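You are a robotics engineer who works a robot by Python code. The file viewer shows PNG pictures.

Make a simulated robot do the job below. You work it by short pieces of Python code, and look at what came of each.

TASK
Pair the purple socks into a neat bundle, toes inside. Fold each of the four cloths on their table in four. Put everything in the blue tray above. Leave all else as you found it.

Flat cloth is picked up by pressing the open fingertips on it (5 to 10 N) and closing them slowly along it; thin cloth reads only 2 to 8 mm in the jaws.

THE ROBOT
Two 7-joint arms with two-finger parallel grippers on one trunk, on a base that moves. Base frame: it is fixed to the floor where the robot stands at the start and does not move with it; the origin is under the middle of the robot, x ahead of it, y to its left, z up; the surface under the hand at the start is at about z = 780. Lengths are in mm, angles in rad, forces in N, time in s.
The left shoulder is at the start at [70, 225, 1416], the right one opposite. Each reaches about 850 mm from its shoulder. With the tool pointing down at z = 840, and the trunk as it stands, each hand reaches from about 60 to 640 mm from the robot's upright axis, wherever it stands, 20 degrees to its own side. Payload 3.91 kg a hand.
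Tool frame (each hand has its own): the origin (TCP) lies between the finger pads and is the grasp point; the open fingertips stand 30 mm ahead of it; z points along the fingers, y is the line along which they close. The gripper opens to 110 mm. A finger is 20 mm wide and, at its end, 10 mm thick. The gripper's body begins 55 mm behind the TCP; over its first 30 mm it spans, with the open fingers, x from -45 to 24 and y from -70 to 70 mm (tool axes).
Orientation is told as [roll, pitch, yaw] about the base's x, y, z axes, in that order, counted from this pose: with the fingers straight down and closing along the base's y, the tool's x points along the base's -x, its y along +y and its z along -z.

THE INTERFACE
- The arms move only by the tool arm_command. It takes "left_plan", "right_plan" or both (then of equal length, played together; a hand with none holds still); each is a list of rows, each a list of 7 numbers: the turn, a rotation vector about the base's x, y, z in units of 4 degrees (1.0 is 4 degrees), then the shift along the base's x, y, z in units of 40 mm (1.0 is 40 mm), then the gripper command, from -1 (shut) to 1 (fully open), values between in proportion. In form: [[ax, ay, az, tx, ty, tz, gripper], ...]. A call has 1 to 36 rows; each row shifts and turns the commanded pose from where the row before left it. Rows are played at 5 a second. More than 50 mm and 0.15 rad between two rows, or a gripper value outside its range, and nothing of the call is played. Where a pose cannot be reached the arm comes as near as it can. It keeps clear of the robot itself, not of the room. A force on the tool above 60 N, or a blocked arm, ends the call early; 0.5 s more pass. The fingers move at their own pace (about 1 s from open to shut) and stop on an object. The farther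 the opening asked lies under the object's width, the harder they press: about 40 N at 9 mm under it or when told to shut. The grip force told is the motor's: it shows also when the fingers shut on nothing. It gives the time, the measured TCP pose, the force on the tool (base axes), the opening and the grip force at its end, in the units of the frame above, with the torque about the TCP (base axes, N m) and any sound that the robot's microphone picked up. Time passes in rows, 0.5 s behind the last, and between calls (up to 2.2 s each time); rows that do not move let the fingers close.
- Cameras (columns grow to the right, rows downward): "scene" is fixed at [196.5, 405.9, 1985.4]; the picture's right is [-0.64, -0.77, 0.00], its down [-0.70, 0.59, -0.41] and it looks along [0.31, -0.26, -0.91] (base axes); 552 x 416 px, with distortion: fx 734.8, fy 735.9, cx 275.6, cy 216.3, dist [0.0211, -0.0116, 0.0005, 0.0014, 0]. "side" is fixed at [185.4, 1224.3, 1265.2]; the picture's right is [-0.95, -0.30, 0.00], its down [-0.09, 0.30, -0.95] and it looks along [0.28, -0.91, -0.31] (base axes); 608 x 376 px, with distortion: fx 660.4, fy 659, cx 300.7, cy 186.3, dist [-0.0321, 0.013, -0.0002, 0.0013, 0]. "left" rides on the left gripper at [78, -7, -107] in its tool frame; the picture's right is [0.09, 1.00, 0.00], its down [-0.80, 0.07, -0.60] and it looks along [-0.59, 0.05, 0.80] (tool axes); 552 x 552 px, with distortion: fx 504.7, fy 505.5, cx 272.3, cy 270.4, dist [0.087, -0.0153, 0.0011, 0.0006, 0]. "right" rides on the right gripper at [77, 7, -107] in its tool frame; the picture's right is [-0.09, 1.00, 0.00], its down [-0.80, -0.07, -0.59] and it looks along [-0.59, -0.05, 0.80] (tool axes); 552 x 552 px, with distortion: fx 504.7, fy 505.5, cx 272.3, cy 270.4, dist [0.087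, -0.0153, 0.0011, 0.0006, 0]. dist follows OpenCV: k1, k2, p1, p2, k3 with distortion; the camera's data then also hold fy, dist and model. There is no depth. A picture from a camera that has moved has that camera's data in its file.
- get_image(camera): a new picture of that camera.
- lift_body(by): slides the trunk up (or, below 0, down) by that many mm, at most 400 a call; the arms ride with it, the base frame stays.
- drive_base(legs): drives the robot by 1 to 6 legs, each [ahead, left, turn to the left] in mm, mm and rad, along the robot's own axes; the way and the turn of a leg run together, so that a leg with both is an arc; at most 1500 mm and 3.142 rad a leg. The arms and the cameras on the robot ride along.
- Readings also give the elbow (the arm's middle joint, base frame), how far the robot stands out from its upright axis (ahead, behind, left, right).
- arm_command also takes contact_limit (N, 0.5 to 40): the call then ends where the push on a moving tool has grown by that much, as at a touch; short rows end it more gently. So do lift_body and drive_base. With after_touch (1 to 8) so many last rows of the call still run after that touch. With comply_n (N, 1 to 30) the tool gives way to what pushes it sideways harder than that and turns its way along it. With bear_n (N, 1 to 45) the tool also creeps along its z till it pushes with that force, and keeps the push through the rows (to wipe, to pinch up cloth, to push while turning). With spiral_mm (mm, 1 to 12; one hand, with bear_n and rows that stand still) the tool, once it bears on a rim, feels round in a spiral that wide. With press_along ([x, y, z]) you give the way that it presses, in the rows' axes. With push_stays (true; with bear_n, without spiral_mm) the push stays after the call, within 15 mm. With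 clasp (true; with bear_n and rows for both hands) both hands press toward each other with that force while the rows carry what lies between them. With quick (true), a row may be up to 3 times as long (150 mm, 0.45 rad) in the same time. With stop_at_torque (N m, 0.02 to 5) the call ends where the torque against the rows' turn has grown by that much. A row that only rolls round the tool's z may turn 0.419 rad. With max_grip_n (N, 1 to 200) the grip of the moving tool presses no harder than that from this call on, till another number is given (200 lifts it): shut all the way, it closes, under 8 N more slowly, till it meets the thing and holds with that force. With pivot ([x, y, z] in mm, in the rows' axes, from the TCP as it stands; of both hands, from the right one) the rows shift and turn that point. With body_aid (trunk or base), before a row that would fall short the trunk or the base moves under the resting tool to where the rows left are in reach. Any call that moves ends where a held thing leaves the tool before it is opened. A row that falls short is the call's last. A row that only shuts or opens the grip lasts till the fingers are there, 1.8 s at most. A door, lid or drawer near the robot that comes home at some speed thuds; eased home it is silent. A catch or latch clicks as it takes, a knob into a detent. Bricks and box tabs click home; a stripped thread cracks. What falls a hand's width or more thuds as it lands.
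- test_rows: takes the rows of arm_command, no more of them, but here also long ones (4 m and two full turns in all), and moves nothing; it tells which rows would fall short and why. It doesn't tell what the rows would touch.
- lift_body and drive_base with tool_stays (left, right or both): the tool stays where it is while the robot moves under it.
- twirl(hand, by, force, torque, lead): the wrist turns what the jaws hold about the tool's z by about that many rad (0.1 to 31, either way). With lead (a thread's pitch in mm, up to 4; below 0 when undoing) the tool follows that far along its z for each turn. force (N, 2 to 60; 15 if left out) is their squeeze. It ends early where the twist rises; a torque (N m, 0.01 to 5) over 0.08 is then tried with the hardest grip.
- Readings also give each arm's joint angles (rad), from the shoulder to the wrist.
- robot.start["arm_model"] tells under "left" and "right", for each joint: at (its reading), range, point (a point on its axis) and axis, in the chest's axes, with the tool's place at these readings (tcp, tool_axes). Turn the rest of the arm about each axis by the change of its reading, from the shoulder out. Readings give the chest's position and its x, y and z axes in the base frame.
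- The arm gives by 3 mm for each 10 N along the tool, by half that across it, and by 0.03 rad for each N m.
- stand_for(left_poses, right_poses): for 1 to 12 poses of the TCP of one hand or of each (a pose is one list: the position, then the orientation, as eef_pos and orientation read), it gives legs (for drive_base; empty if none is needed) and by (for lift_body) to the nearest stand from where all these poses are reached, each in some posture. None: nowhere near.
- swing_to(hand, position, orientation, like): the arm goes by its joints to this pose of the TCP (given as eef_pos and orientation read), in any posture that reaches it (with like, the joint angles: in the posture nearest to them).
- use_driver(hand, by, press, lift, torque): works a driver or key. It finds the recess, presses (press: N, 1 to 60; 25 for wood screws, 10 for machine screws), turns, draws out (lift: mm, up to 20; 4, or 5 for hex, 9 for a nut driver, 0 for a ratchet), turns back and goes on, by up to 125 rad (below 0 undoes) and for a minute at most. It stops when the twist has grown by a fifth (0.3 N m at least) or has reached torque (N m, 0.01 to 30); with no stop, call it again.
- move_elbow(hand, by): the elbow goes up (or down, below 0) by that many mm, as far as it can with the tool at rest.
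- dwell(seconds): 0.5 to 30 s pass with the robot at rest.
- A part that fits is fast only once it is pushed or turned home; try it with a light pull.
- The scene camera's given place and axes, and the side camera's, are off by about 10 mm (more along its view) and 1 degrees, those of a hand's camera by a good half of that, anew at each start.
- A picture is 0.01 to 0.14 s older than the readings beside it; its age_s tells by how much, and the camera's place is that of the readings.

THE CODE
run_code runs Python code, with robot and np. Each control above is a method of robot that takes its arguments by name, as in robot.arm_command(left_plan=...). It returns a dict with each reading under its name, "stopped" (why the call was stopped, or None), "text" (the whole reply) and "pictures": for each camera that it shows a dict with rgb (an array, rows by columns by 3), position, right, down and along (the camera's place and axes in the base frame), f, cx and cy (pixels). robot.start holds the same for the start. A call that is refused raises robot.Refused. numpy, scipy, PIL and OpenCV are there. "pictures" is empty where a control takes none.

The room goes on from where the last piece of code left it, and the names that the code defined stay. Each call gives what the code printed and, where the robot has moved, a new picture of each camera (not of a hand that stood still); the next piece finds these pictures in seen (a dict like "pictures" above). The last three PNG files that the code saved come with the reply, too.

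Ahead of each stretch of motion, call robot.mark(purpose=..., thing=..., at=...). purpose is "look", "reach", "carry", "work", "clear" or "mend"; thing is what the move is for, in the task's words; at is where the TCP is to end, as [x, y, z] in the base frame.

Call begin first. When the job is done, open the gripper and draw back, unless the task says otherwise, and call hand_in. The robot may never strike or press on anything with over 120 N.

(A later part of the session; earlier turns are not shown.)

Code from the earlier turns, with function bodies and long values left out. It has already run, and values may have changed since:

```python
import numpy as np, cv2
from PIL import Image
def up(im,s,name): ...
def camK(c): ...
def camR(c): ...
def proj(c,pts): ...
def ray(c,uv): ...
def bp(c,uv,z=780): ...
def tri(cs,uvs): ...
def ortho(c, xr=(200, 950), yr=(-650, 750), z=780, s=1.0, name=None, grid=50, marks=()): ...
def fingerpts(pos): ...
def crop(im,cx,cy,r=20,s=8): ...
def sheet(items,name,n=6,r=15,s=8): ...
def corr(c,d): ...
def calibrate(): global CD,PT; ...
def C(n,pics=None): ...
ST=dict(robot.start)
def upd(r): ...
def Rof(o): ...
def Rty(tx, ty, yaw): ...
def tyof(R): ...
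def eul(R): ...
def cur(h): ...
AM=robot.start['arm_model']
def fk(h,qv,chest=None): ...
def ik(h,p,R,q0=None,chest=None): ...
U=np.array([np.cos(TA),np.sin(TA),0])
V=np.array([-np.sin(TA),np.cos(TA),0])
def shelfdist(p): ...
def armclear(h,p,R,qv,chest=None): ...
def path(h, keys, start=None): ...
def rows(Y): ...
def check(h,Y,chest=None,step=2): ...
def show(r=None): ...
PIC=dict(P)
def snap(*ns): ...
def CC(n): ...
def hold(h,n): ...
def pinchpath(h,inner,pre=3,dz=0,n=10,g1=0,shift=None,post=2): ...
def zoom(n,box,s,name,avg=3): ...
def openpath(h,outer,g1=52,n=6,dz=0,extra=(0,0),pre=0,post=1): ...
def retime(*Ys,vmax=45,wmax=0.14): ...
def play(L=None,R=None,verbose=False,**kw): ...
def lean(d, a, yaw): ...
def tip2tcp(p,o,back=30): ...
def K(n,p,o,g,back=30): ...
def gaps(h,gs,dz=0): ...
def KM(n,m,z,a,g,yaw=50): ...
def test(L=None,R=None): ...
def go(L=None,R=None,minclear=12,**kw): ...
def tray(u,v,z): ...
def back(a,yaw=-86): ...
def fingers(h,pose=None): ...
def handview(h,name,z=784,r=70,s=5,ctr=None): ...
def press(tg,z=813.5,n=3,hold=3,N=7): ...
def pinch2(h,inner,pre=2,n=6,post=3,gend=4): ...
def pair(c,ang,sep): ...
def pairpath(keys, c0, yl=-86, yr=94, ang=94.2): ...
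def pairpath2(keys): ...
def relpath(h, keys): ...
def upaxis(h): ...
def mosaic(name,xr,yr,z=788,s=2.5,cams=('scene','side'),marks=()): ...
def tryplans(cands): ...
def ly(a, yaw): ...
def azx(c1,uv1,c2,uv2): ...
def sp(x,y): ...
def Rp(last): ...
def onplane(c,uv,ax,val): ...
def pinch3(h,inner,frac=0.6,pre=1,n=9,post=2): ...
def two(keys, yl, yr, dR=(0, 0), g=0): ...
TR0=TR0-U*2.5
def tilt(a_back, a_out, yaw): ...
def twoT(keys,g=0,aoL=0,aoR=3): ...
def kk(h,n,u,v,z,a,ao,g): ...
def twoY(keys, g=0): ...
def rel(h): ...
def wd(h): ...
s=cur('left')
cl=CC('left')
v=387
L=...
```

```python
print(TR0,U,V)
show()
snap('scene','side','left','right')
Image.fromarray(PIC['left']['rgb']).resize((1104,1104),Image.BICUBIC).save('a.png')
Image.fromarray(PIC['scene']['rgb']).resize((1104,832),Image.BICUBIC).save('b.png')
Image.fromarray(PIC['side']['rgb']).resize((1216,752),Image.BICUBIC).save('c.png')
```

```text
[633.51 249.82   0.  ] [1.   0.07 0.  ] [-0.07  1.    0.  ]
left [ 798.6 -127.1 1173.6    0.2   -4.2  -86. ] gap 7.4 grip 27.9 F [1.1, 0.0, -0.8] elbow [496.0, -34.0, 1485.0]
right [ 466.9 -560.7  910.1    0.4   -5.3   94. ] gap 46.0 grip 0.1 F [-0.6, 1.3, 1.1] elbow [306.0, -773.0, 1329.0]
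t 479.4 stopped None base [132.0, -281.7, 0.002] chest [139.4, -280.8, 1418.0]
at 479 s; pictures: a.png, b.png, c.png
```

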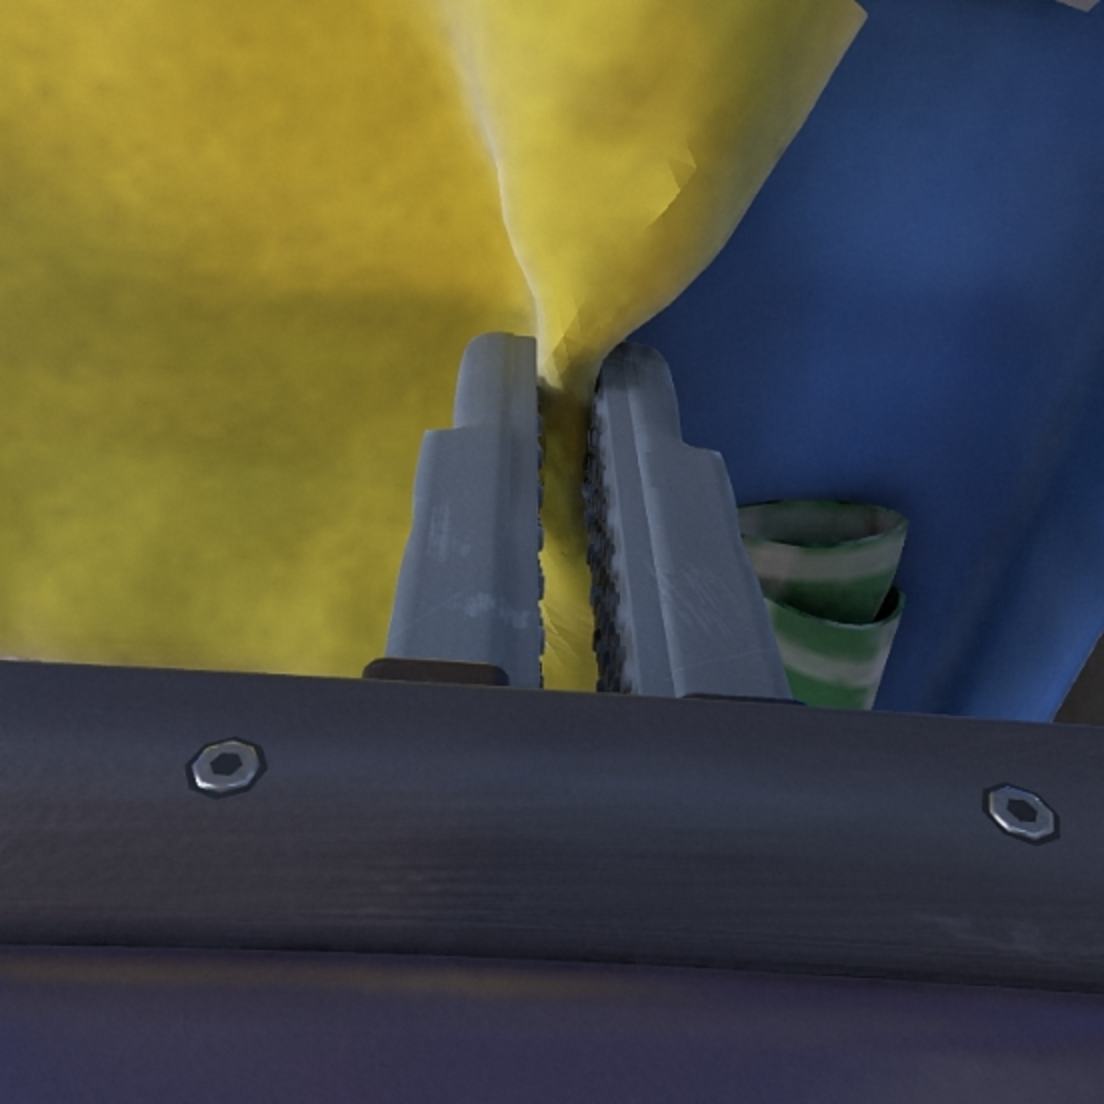

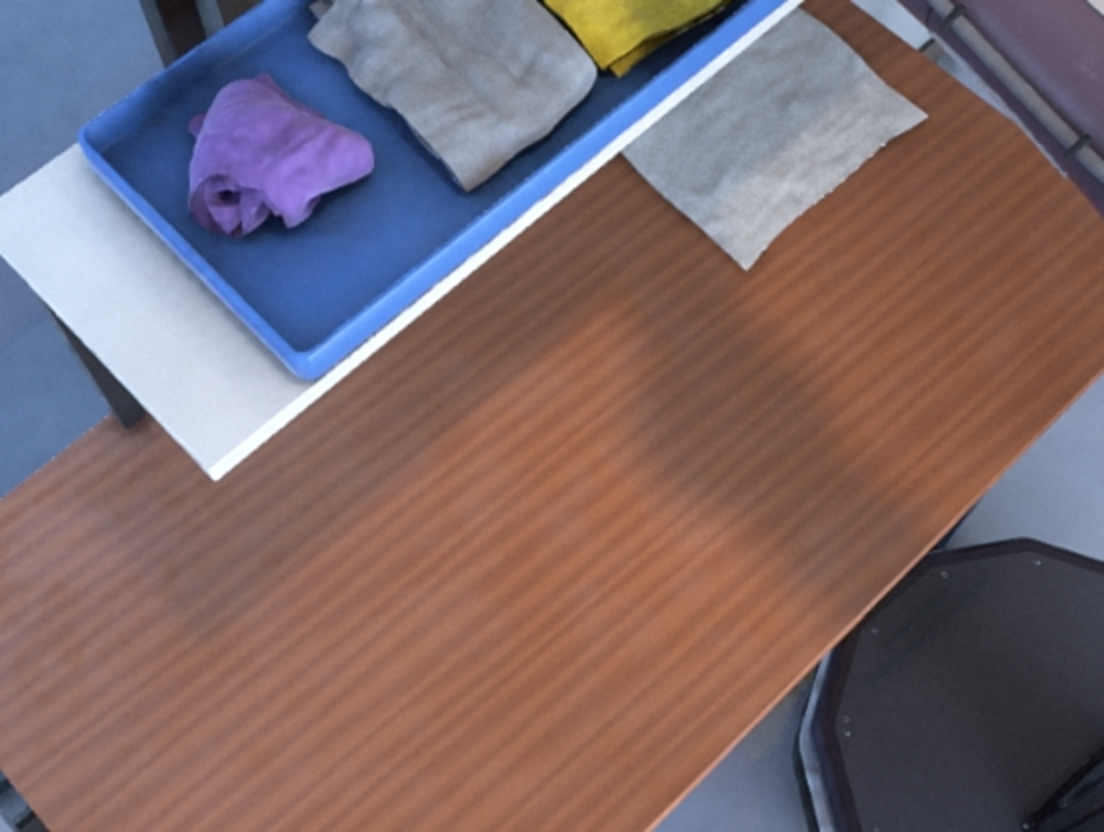

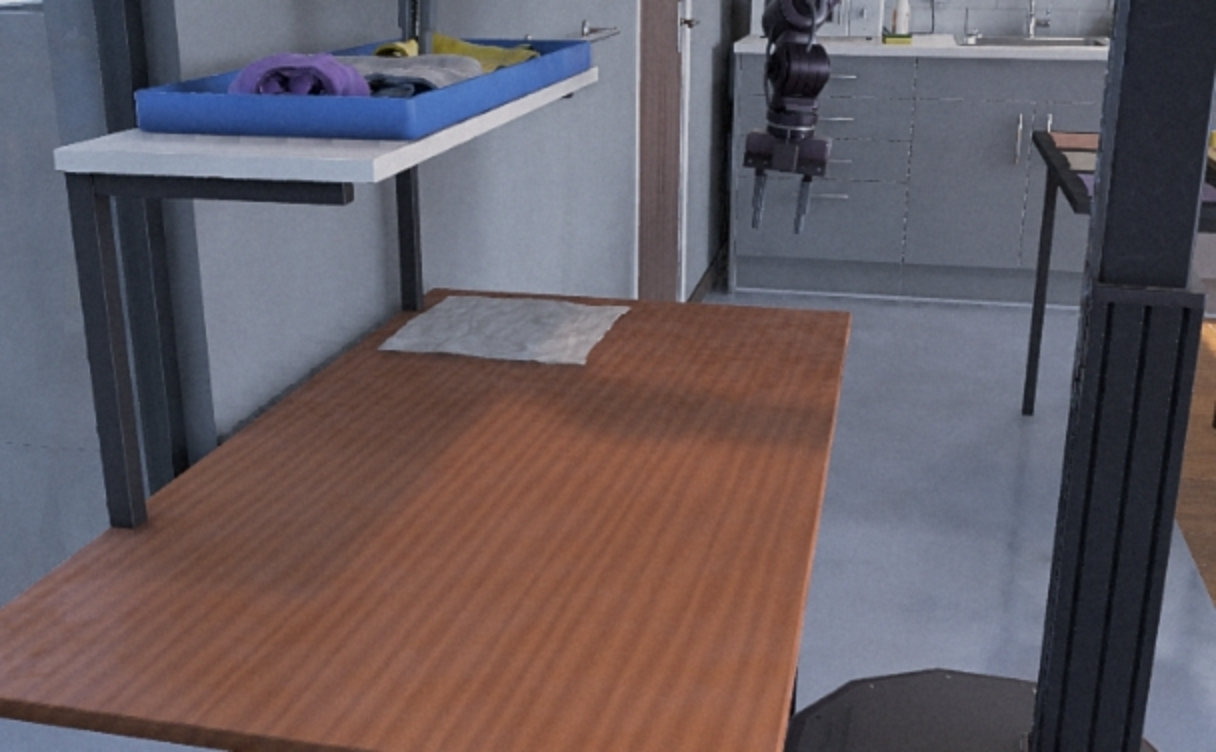

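```python
Y=path('left',[kk('left',2,142,387,1139,4,0,0),kk('left',1,143,387,1139,4,0,9),kk('left',2,150,387,1140,4,0,24),kk('left',1,152,387,1142,4,0,24),
  kk('left',3,153,387,1180,5,0,24),kk('left',3,120,387,1235,12,0,34),kk('left',5,20,400,1285,28,0,46)])
print(test(Y)); check('left',Y)
robot.mark(purpose='clear',thing='yellow cloth',at=[float(x) for x in Y[-1][:3]])
r=go(Y,None); show()
snap('left')
Image.fromarray(PIC['left']['rgb']).resize((1104,1104),Image.BICUBIC).save('a.png')
```

```text
every row is in reach
left ik err max 0.0 shelf clearance [83, 81, 83, 86, 107, 131, 149, 163, 178, 186] q [ 2.31  0.57 -2.04  1.91 -1.22  0.08  1.37]
left [ 666.4 -147.6 1310.4    2.   -27.9  -86. ] gap 46.0 grip 0.0 F [-0.4, 0.1, -0.7] elbow [404.0, 96.0, 1584.0]
right [ 467.1 -561.   909.9    0.4   -5.3   94. ] gap 46.0 grip 0.1 F [-0.5, 0.9, 1.0] elbow [307.0, -773.0, 1329.0]
t 484.1 stopped None base [132.0, -281.7, 0.002] chest [138.5, -280.7, 1417.9]
at 484 s; pictures: scene, left, side, a.png
```

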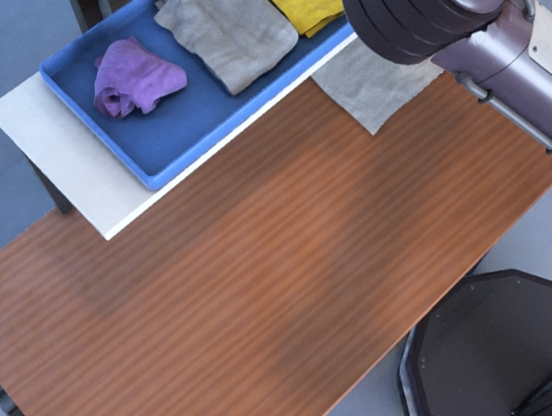

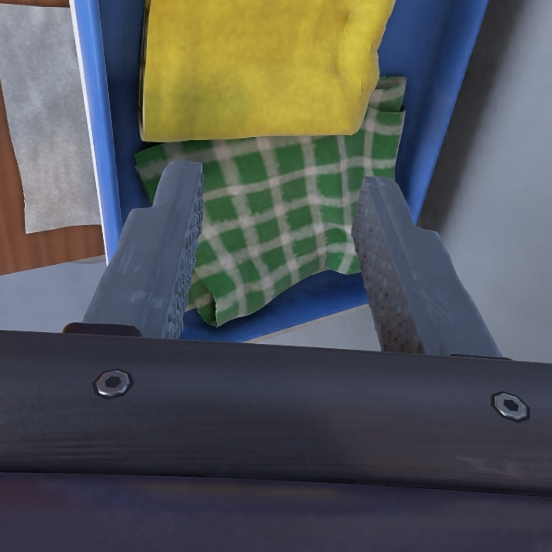

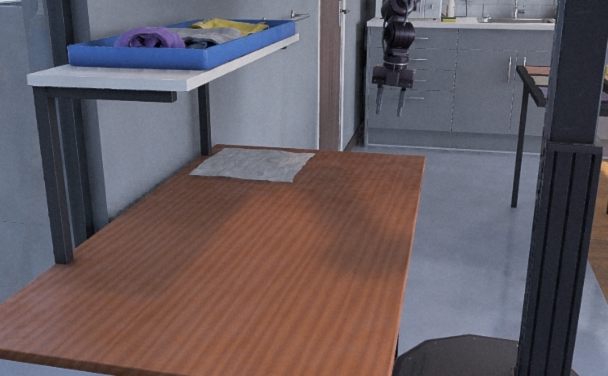

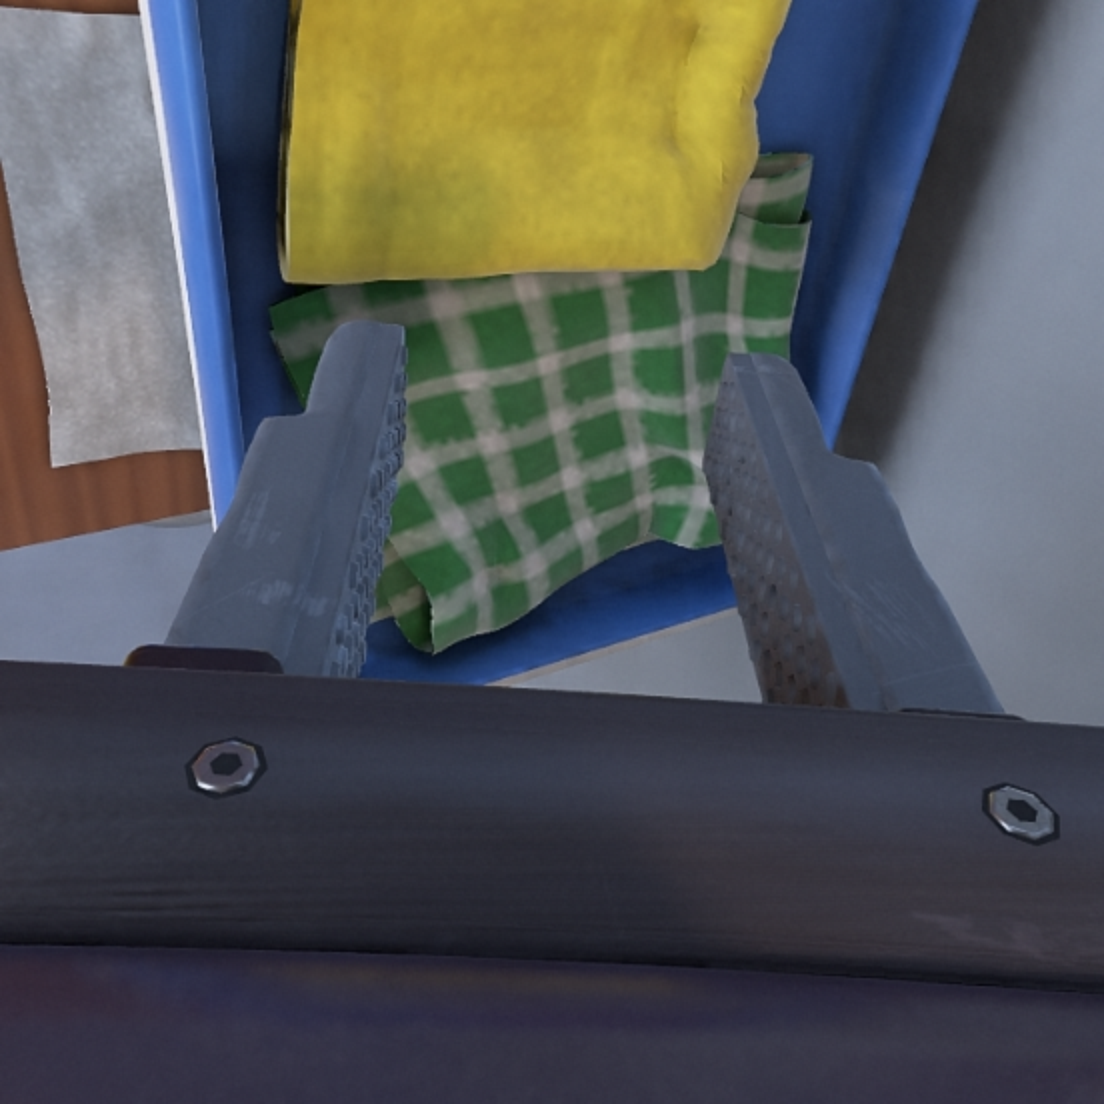

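```python
zoom('side',(100,5,300,65),6,'a.png',avg=4)
zoom('left',(0,0,10,10),1,None,avg=3); zoom('scene',(0,0,10,10),1,None,avg=3)
mosaic('b.png',(580,780),(-500,-140),z=782,s=2.2,cams=('scene','left'))
for h,p,yaw in(('left',(676,-210,812),-86),('right',(691,-436,812),94)):
    for tgt in (p,(p[0]-14,p[1],828)):
        s=cur(h)
        Y=path(h,[(10,540,p[1],880,0,0,yaw,46),(6,*tgt,0,0,yaw,46)])
        qv=None
        for y in Y:
            R=Rty(*y[3:6]); qv,e=ik(h,y[:3],R,qv)
        print(h,tgt,'err',round(e,1),'clear',round(armclear(h,y[:3],R,qv),1),'elbow',fk(h,qv)[2][3].round(),qv.round(2))
print([k for k in ST.keys()])
```

```text
left (676, -210, 812) err 3.3 clear 12.4 elbow [ 434. -140. 1244.] [ 0.98 -0.25 -2.54  0.2  -0.72  0.51  1.04]
left (662, -210, 828) err 0.0 clear 1.7 elbow [ 468. -104. 1284.] [ 1.15 -0.12 -2.45  0.59 -0.72  0.34  1.12]
right (691, -436, 812) err 0.1 clear 14.0 elbow [ 448. -467. 1246.] [ 1.01 -0.09 -2.45  0.23 -0.72  0.5   0.75]
right (677, -436, 828) err 0.0 clear 12.6 elbow [ 455. -520. 1252.] [ 0.99  0.11 -1.67  0.45 -0.98 -0.11  0.27]
['stopped', 'text', 'time', 'left_eef_pos', 'left_orientation', 'left_wrist_force', 'left_ft_torque', 'left_finger_gap', 'left_finger_force', 'left_joint angles', 'left_elbow', 'right_eef_pos', 'right_orientation', 'right_wrist_force', 'right_ft_torque', 'right_finger_gap', 'right_finger_force', 'right_joint angles', 'right_elbow', 'trunk travel left (down, up)', 'robot x, y, heading', 'stands out', 'chest position', 'chest axes', 'pictures', 'arm_model', "left joints allow a turn about the tool's z of", "right joints allow a turn about the tool's z of", 'left_mean force', 'right_mean force', 'right hand out of reach, approached as far as the arm can', 'stopped in row 6 (right hand)']
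at 484 s; pictures: a.png, b.png
```

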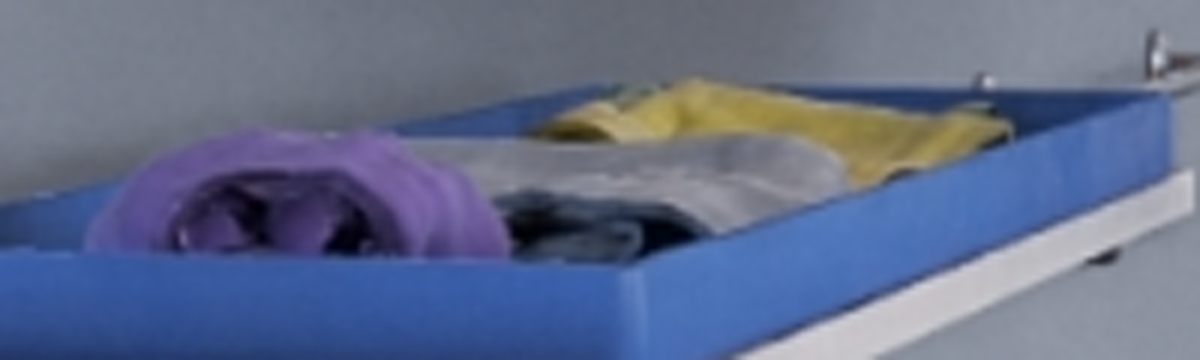

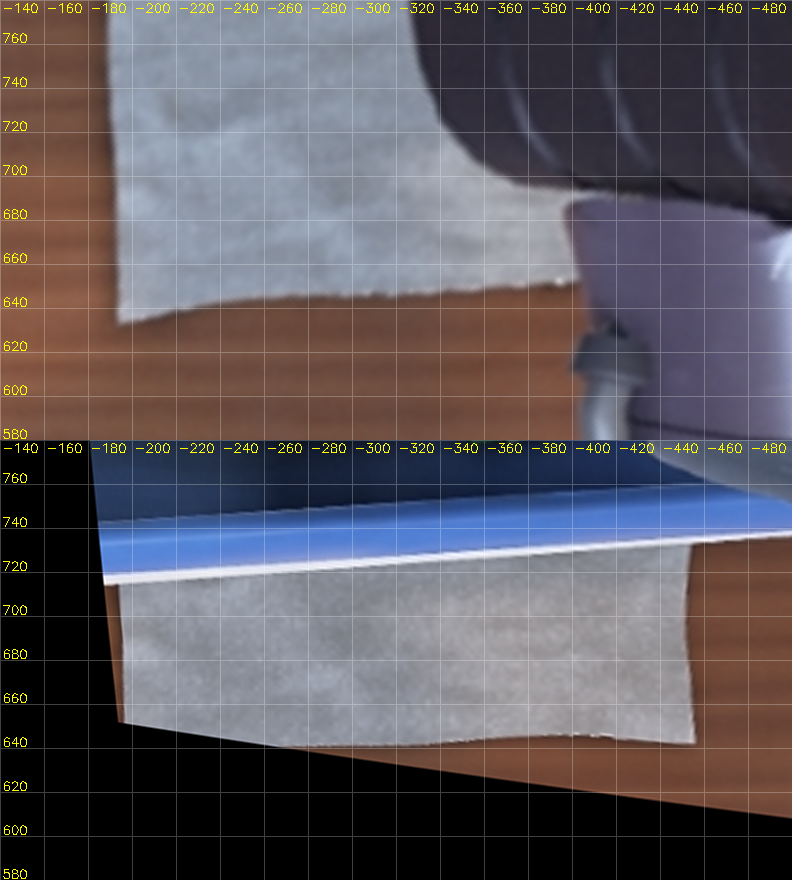

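```python
ch0=np.array(ST['chest position']); print(ST['trunk travel left (down, up)']); print(np.round(AM['left']['range'],2))
for dz in (-50,-80,-110,-140):
    ch=ch0+[0,0,dz]; print('dz',dz)
    for h,p,yaw in(('left',(678,-210,812),-86),('right',(691,-438,812),94)):
        s=cur(h); s[2]+=dz if h=='left' else 0
        Y=path(h,[(10,540,p[1],880,0,0,yaw,46),(4,p[0]-14,p[1],828,0,0,yaw,46),(2,*p,0,0,yaw,46),(4,560,p[1],850,0,0,yaw,0),(6,420,p[1],1075,0,0,yaw,0),(5,540,p[1],930,0,0,yaw,0),
              K(6,[420,p[1],795],back(-35,yaw),0)],start=s)
        qv=None;o=[]
        for i,y in enumerate(Y):
            R=Rty(*y[3:6]); qv,e=ik(h,y[:3],R,qv,ch)
            if i in(10,14,16,20,26,31,37): o.append((round(e,1),round(armclear(h,y[:3],R,qv,ch)),round(qv[3],2),round(qv[5],2)))
        print('  ',h,o)
```

```text
[-913.0, 27.0]
[[-1.15  2.97]
 [-0.4   2.57]
 [-2.57  2.57]
 [ 0.03  2.51]
 [-1.47  1.47]
 [-2.01  2.01]
 [-3.    3.  ]]
dz -50
   left [(np.float64(0.0), 84, np.float64(1.6), np.float64(-0.09)), (np.float64(0.0), -3, np.float64(0.87), np.float64(0.26)), (np.float64(0.0), 0, np.float64(0.67), np.float64(0.35)), (np.float64(0.0), 70, np.float64(1.44), np.float64(-0.04)), (np.float64(0.0), 170, np.float64(2.34), np.float64(0.03)), (np.float64(0.0), 82, np.float64(1.73), np.float64(-0.04)), (np.float64(0.0), 94, np.float64(1.24), np.float64(0.52))]
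   right [(np.float64(0.0), 100, np.float64(1.63), np.float64(-0.45)), (np.float64(0.0), 15, np.float64(0.79), np.float64(-0.2)), (np.float64(0.0), 17, np.float64(0.56), np.float64(-0.12)), (np.float64(0.0), 89, np.float64(1.48), np.float64(-0.42)), (np.float64(0.0), 186, np.float64(2.46), np.float64(-0.09)), (np.float64(0.0), 99, np.float64(1.79), np.float64(-0.23)), (np.float64(0.0), 125, np.float64(1.22), np.float64(0.25))]
dz -80
   left [(np.float64(0.0), 84, np.float64(1.68), np.float64(-0.07)), (np.float64(0.0), -3, np.float64(0.99), np.float64(0.24)), (np.float64(0.0), -2, np.float64(0.83), np.float64(0.3)), (np.float64(0.0), 70, np.float64(1.53), np.float64(-0.04)), (np.float64(0.0), 170, np.float64(2.38), np.float64(0.13)), (np.float64(0.0), 82, np.float64(1.79), np.float64(-0.02)), (np.float64(0.0), 92, np.float64(1.35), np.float64(0.5))]
   right [(np.float64(0.0), 100, np.float64(1.71), np.float64(-0.42)), (np.float64(0.0), 17, np.float64(0.91), np.float64(-0.21)), (np.float64(0.0), 19, np.float64(0.74), np.float64(-0.16)), (np.float64(0.0), 89, np.float64(1.56), np.float64(-0.41)), (np.float64(3.2), 186, np.float64(2.48), np.float64(0.06)), (np.float64(0.0), 99, np.float64(1.86), np.float64(-0.18)), (np.float64(0.0), 124, np.float64(1.36), np.float64(0.28))]
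dz -110
   left [(np.float64(0.0), 84, np.float64(1.75), np.float64(-0.05)), (np.float64(0.0), -3, np.float64(1.09), np.float64(0.23)), (np.float64(0.0), -4, np.float64(0.96), np.float64(0.28)), (np.float64(0.0), 70, np.float64(1.61), np.float64(-0.02)), (np.float64(0.0), 170, np.float64(2.4), np.float64(0.24)), (np.float64(0.0), 82, np.float64(1.85), np.float64(0.02)), (np.float64(0.0), 91, np.float64(1.46), np.float64(0.5))]
   right [(np.float64(0.0), 100, np.float64(1.77), np.float64(-0.39)), (np.float64(0.0), 17, np.float64(1.01), np.float64(-0.22)), (np.float64(0.0), 21, np.float64(0.86), np.float64(-0.18)), (np.float64(0.0), 89, np.float64(1.63), np.float64(-0.39)), (np.float64(8.5), 186, np.float64(2.48), np.float64(0.2)), (np.float64(0.0), 99, np.float64(1.92), np.float64(-0.11)), (np.float64(0.0), 124, np.float64(1.48), np.float64(0.32))]
dz -140
   left [(np.float64(0.0), 84, np.float64(1.81), np.float64(-0.01)), (np.float64(0.0), -2, np.float64(1.18), np.float64(0.23)), (np.float64(0.0), -3, np.float64(1.06), np.float64(0.27)), (np.float64(0.0), 70, np.float64(1.68), np.float64(0.0)), (np.float64(0.0), 170, np.float64(2.41), np.float64(0.35)), (np.float64(0.0), 82, np.float64(1.89), np.float64(0.07)), (np.float64(0.0), 90, np.float64(1.55), np.float64(0.5))]
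   right [(np.float64(0.0), 100, np.float64(1.84), np.float64(-0.33)), (np.float64(0.0), 17, np.float64(1.1), np.float64(-0.2)), (np.float64(0.0), 23, np.float64(0.97), np.float64(-0.17)), (np.float64(0.0), 89, np.float64(1.7), np.float64(-0.34)), (np.float64(11.1), 186, np.float64(2.48), np.float64(0.35)), (np.float64(0.0), 99, np.float64(1.98), np.float64(-0.05)), (np.float64(0.0), 124, np.float64(1.58), np.float64(0.35))]
at 484 s; pictures: none, as the robot has not moved
```

```python
YL=path('left',[K(5,[560,-190,1200],back(16,-86),30),K(7,[530,-222,930],back(12,-86),14),K(4,[605,-228,822],back(13,-86),14),K(4,[672,-228,796],back(14,-86),14)])
YR=path('right',[K(8,[482,-535,878],back(6,94),40),K(4,[530,-475,858],back(10,94),14),K(4,[612,-428,818],back(13,94),14),K(4,[678,-420,796],back(14,94),14)])
print(test(YL,YR)); check('left',YL,step=1); check('right',YR,step=1)
print(YL[-1].round(1),YR[-1].round(1))
```

```text
every row is in reach
left ik err max 0.0 shelf clearance [186, 192, 196, 184, 171, 156, 136, 112, 90, 80, 77, 81, 92, 103, 112, 91, 76, 65, 55, 45, 35, 35] q [ 1.2  -0.07 -2.44  0.84 -0.61 -0.04  1.25]
right ik err max 0.0 shelf clearance [192, 192, 191, 190, 188, 185, 182, 179, 176, 170, 162, 153, 147, 136, 119, 103, 90, 79, 69, 62, 53, 53] q [ 0.92  0.36 -1.63  0.95 -0.72 -0.41  0.35]
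[ 664.8 -228.5  825.1    1.   -14.   -86.    14. ] [ 670.8 -420.5  825.1    1.   -14.    94.    14. ]
at 484 s; pictures: scene, side
```

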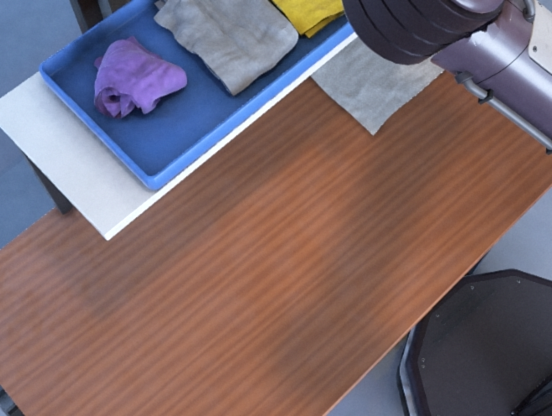

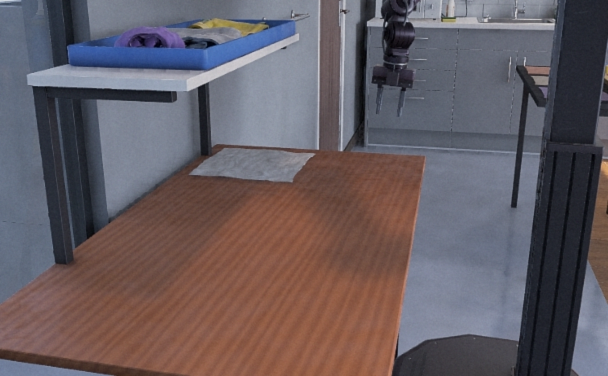

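```python
YL=path('left',[K(5,[562,-190,1200],back(18,-86),30),K(7,[535,-222,930],back(15,-86),14),K(4,[608,-228,822],back(17,-86),14),K(4,[675,-228,795],back(18,-86),14)])
YR=path('right',[K(8,[482,-535,878],back(7,94),40),K(4,[530,-475,858],back(12,94),14),K(4,[614,-428,818],back(17,94),14),K(4,[682,-420,795],back(18,94),14)])
robot.mark(purpose='reach',thing='white cloth',at=[float(x) for x in YL[-1][:3]])
r=go(YL,YR,minclear=30); show()
for h in('left','right'):
    s=cur(h); print(h,'clear',armclear(h,s[:3],Rty(*s[3:6]),np.array(ST[h+'_joint angles'])))
handview('left','a.png',z=782,r=90,s=4); handview('right','b.png',z=782,r=90,s=4)
```

```text
left [ 664.7 -228.7  822.9    1.3  -17.8  -86.1] gap 14.0 grip 0.0 F [0.5, -0.9, -1.6] elbow [467.0, -56.0, 1274.0]
right [ 672.6 -420.3  823.9    1.   -17.7   93.9] gap 14.8 grip 0.0 F [0.4, 0.1, 1.0] elbow [423.0, -606.0, 1238.0]
t 488.9 stopped None base [132.0, -281.7, 0.002] chest [140.0, -280.4, 1417.5]
left clear 48.41382225294548
right clear 63.7509789703586
at 489 s; pictures: scene, right, left, side, a.png, b.png
```

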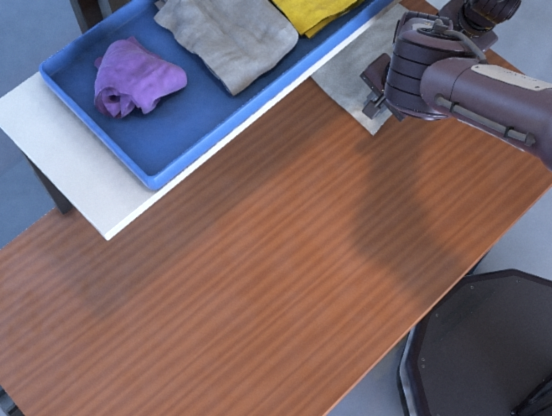

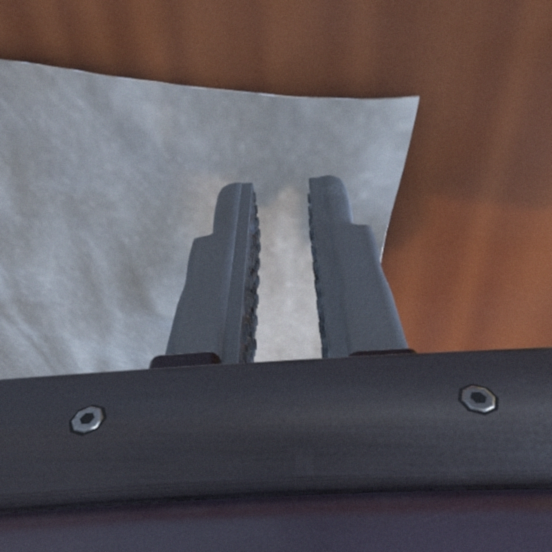

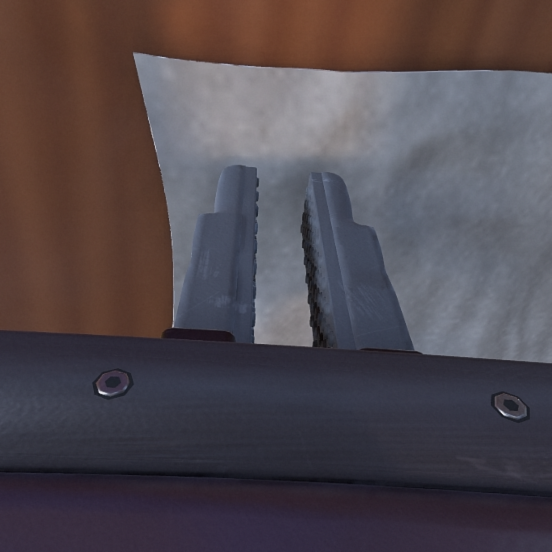

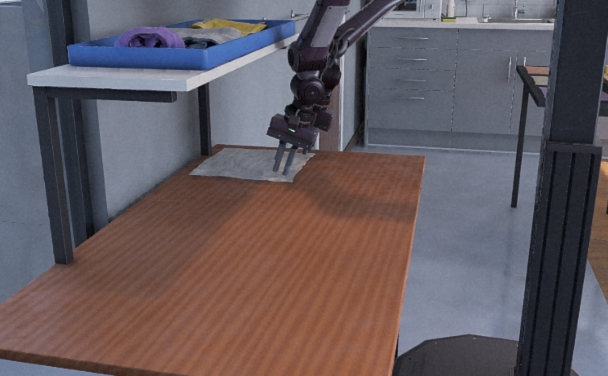

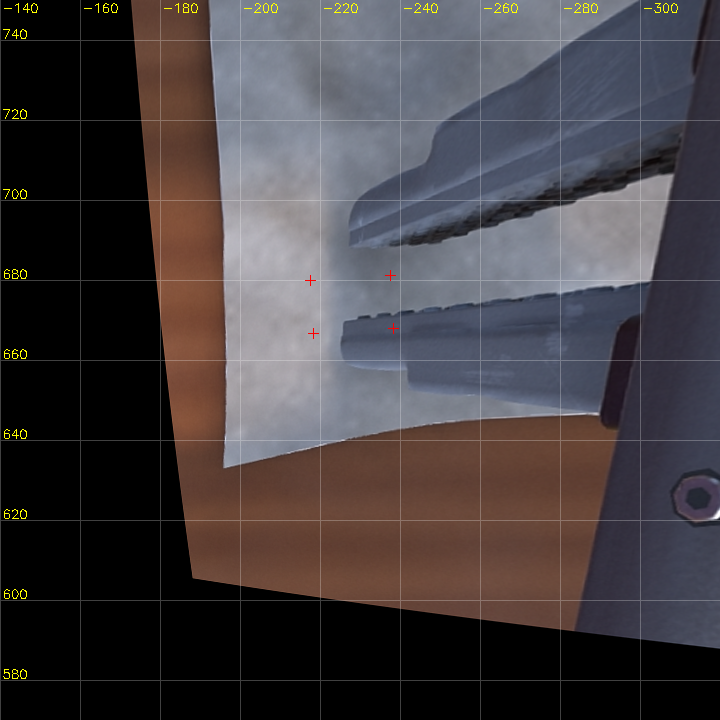

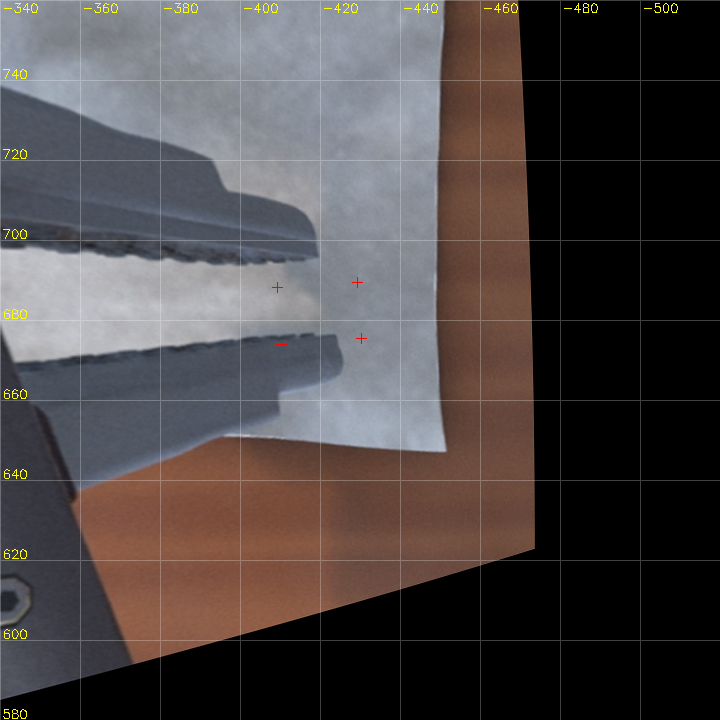

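```python
Ys={}
for h,dy in(('left',2),('right',-2)):
    s=cur(h); o=s[3:6]
    Ys[h]=path(h,[(3,s[0],s[1],815.5,*o,14),(2,s[0],s[1],815.5,*o,14),(2,s[0]-14,s[1]+dy/2,815.5,*o,14),(8,s[0]-200,s[1]+9+dy,815.5,*o,14),(2,s[0]-215,s[1]+10+dy,815.5,*o,14),(1,s[0]-215,s[1]+10+dy,815.5,*o,14)])
robot.mark(purpose='work',thing='white cloth',at=[float(x) for x in Ys['left'][-1][:3]])
r=go(Ys['left'],Ys['right'],bear_n=6); show(); print(r['text'][:600])
zoom('scene',(0,0,10,10),1,None); zoom('side',(0,0,10,10),1,None)
mosaic('a.png',(380,760),(-500,-130),z=782,s=1.8)
handview('left','b.png',z=782,r=90,s=4); handview('right','c.png',z=782,r=90,s=4)
```

```text
left [ 455.8 -217.8  815.1    1.1  -18.4  -86. ] gap 12.9 grip 0.1 F [5.5, -1.2, 14.9] elbow [440.0, 17.9, 1247.0]
right [ 464.8 -409.6  815.2    1.4  -18.3   93.6] gap 13.7 grip 0.0 F [5.2, 3.1, 18.6] elbow [350.0, -684.0, 1225.0]
t 493.0 stopped None base [131.9, -281.7, 0.002] chest [136.8, -280.0, 1417.3]
time: 493.0
left_eef_pos: [455.8, -217.8, 815.1]
left_orientation: [0.321, -0.003, -1.501]
left_wrist_force: [5.5, -1.2, 14.9]
left_ft_torque: [0.25, 0.39, 0.09]
left_finger_gap: 12.9
left_finger_force: 0.1
left_joint angles: [0.986, 0.295, -2.187, 1.555, -0.613, -0.85, 1.183]
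left_elbow: [440.0, 17.9, 1247.0]
right_eef_pos: [464.8, -409.6, 815.2]
right_orientation: [-0.321, -0.004, 1.634]
right_wrist_force: [5.2, 3.1, 18.6]
right_ft_torque: [-0.27, 0.13, 0.14]
right_finger_gap: 13.7
right_finger_force: 0.0
right_joint angles: [0.663, 0.705, -1.789, 1.663, -0.3, -0.869, 0.347]
right_elbow: [35
at 493 s; pictures: scene, right, left, side, a.png, b.png, c.png
```

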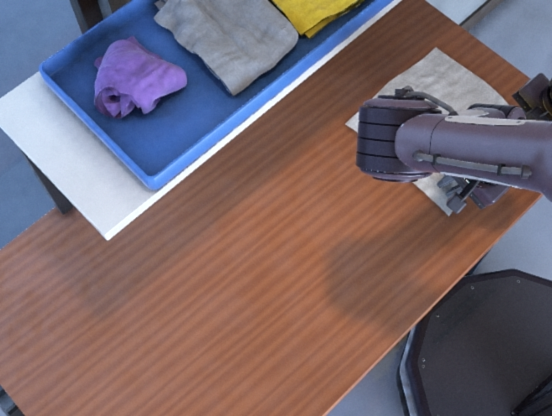

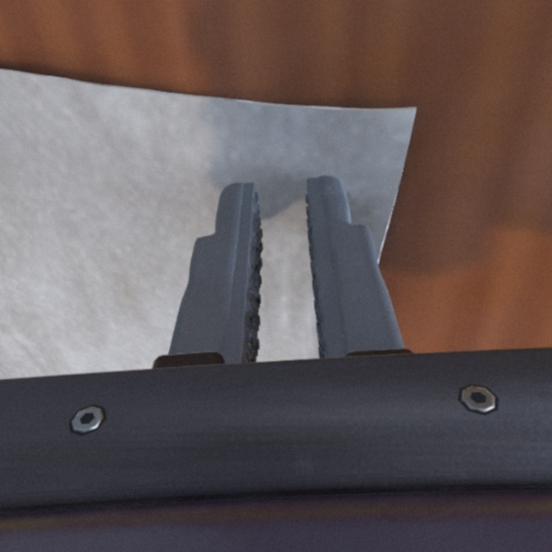

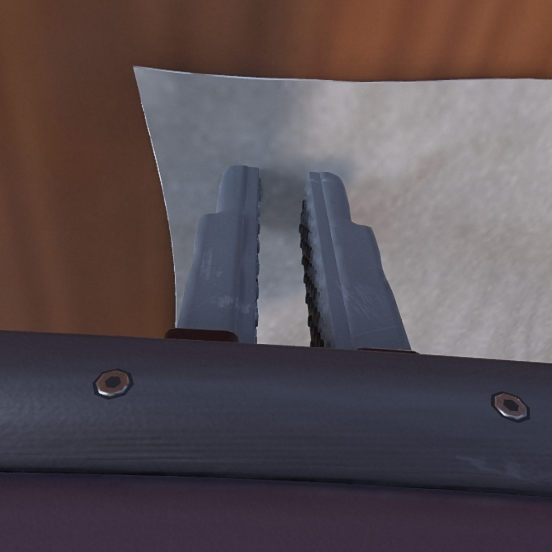

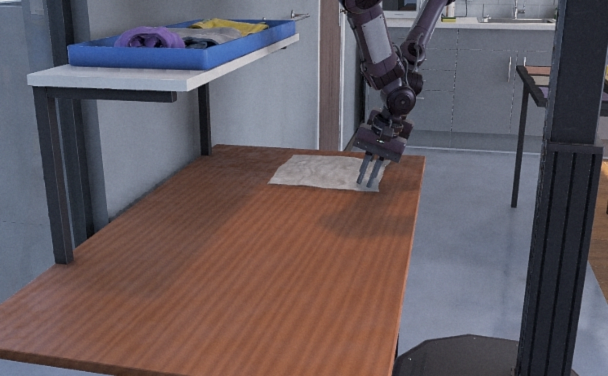

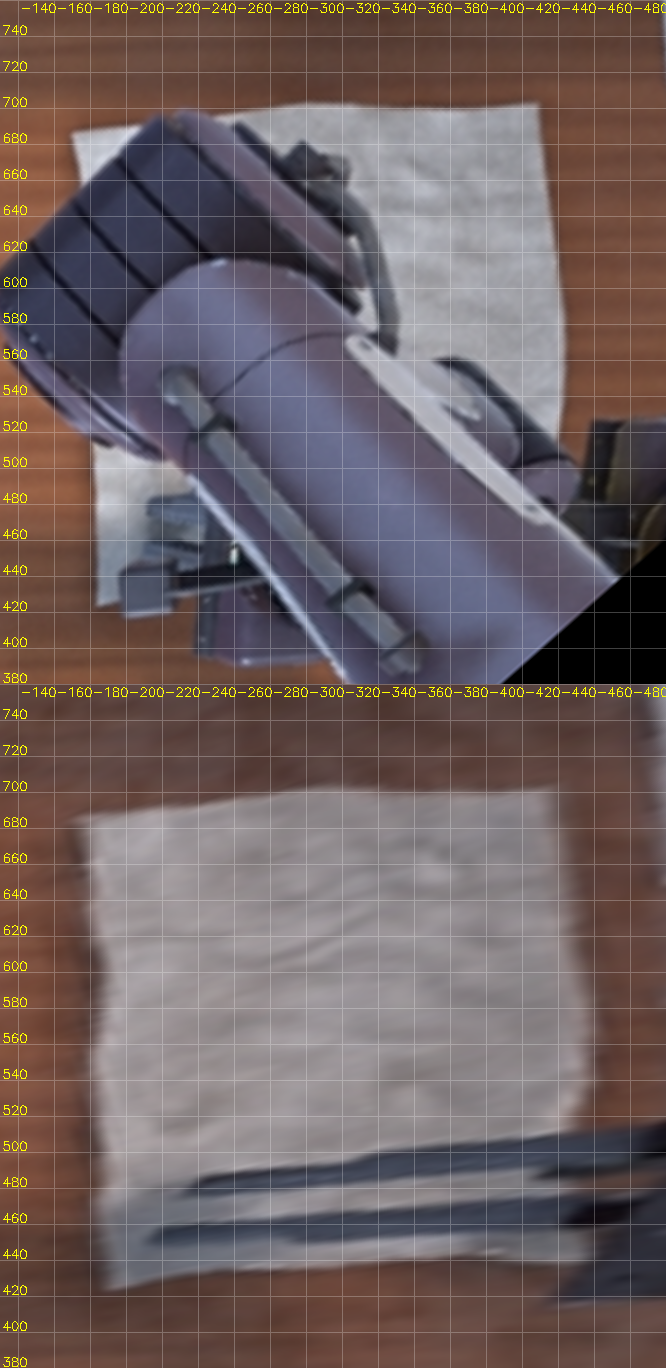

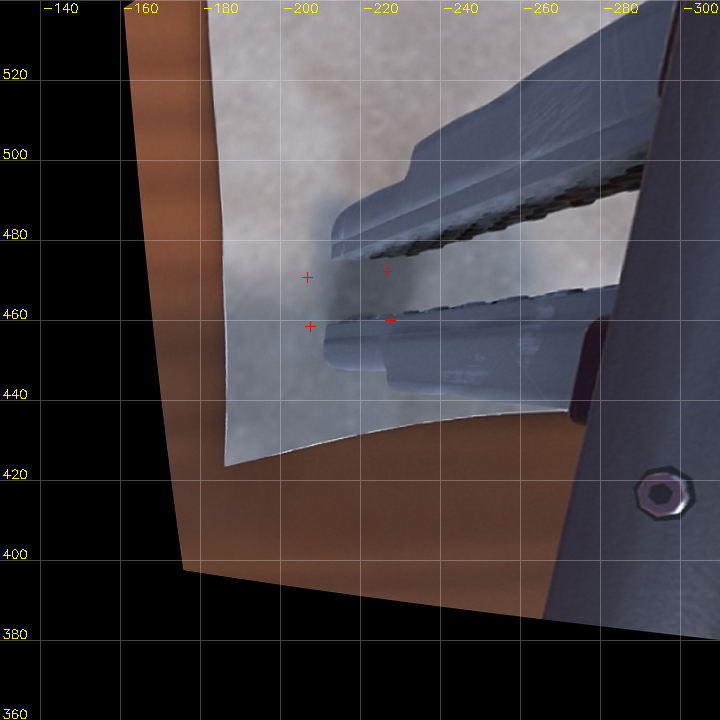

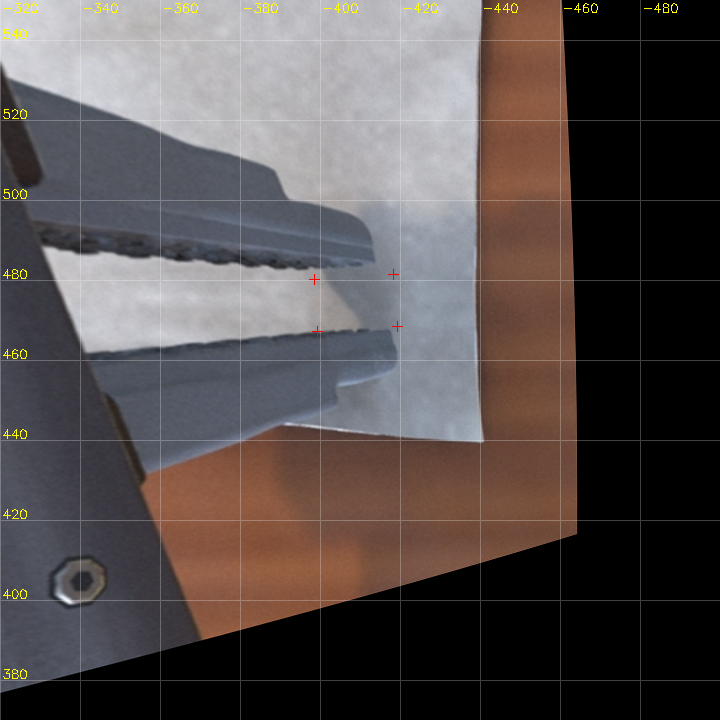

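```python
tg={'left':(557,-211,-86.5),'right':(569.3,-409,93.5)}
Ys={}
for h,(x,y,yaw) in tg.items():
    s=cur(h)
    Ys[h]=path(h,[(2,s[0]+1,s[1],829,*s[3:6],14),(4,(s[0]+x)/2+15,(s[1]+y)/2,838,0.4,-6,yaw,36),(4,x,y,822,0,0,yaw,46)])
robot.mark(purpose='reach',thing='white cloth',at=[557,-211,812])
r=go(Ys['left'],Ys['right'],minclear=30)
r=press({h:tg[h][:2] for h in tg},z=813.0,n=3,hold=3,N=9)
show()
handview('left','b.png',z=782,r=70,s=4); handview('right','c.png',z=782,r=70,s=4)
zoom('scene',(0,0,10,10),1,None); zoom('side',(0,0,10,10),1,None)
mosaic('a.png',(380,760),(-500,-130),z=782,s=1.8)
```

```text
pressed left [ 557.3 -210.5  811.3] [-2.8, 1.9, 9.0]
pressed right [ 569.5 -409.2  811.4] [-0.2, -1.8, 8.8]
left [ 557.3 -210.5  811.3    0.3    0.1  -86.6] gap 44.9 grip 0.1 F [-2.8, 1.9, 9.0] elbow [456.0, -14.0, 1259.0]
right [ 569.5 -409.2  811.4   -0.2    0.2   93.9] gap 44.9 grip 0.1 F [-0.2, -1.8, 8.8] elbow [404.0, -604.0, 1216.0]
t 497.6 stopped None base [132.0, -281.7, 0.002] chest [136.9, -279.9, 1417.1]
at 498 s; pictures: scene, right, left, side, b.png, c.png, a.png
```

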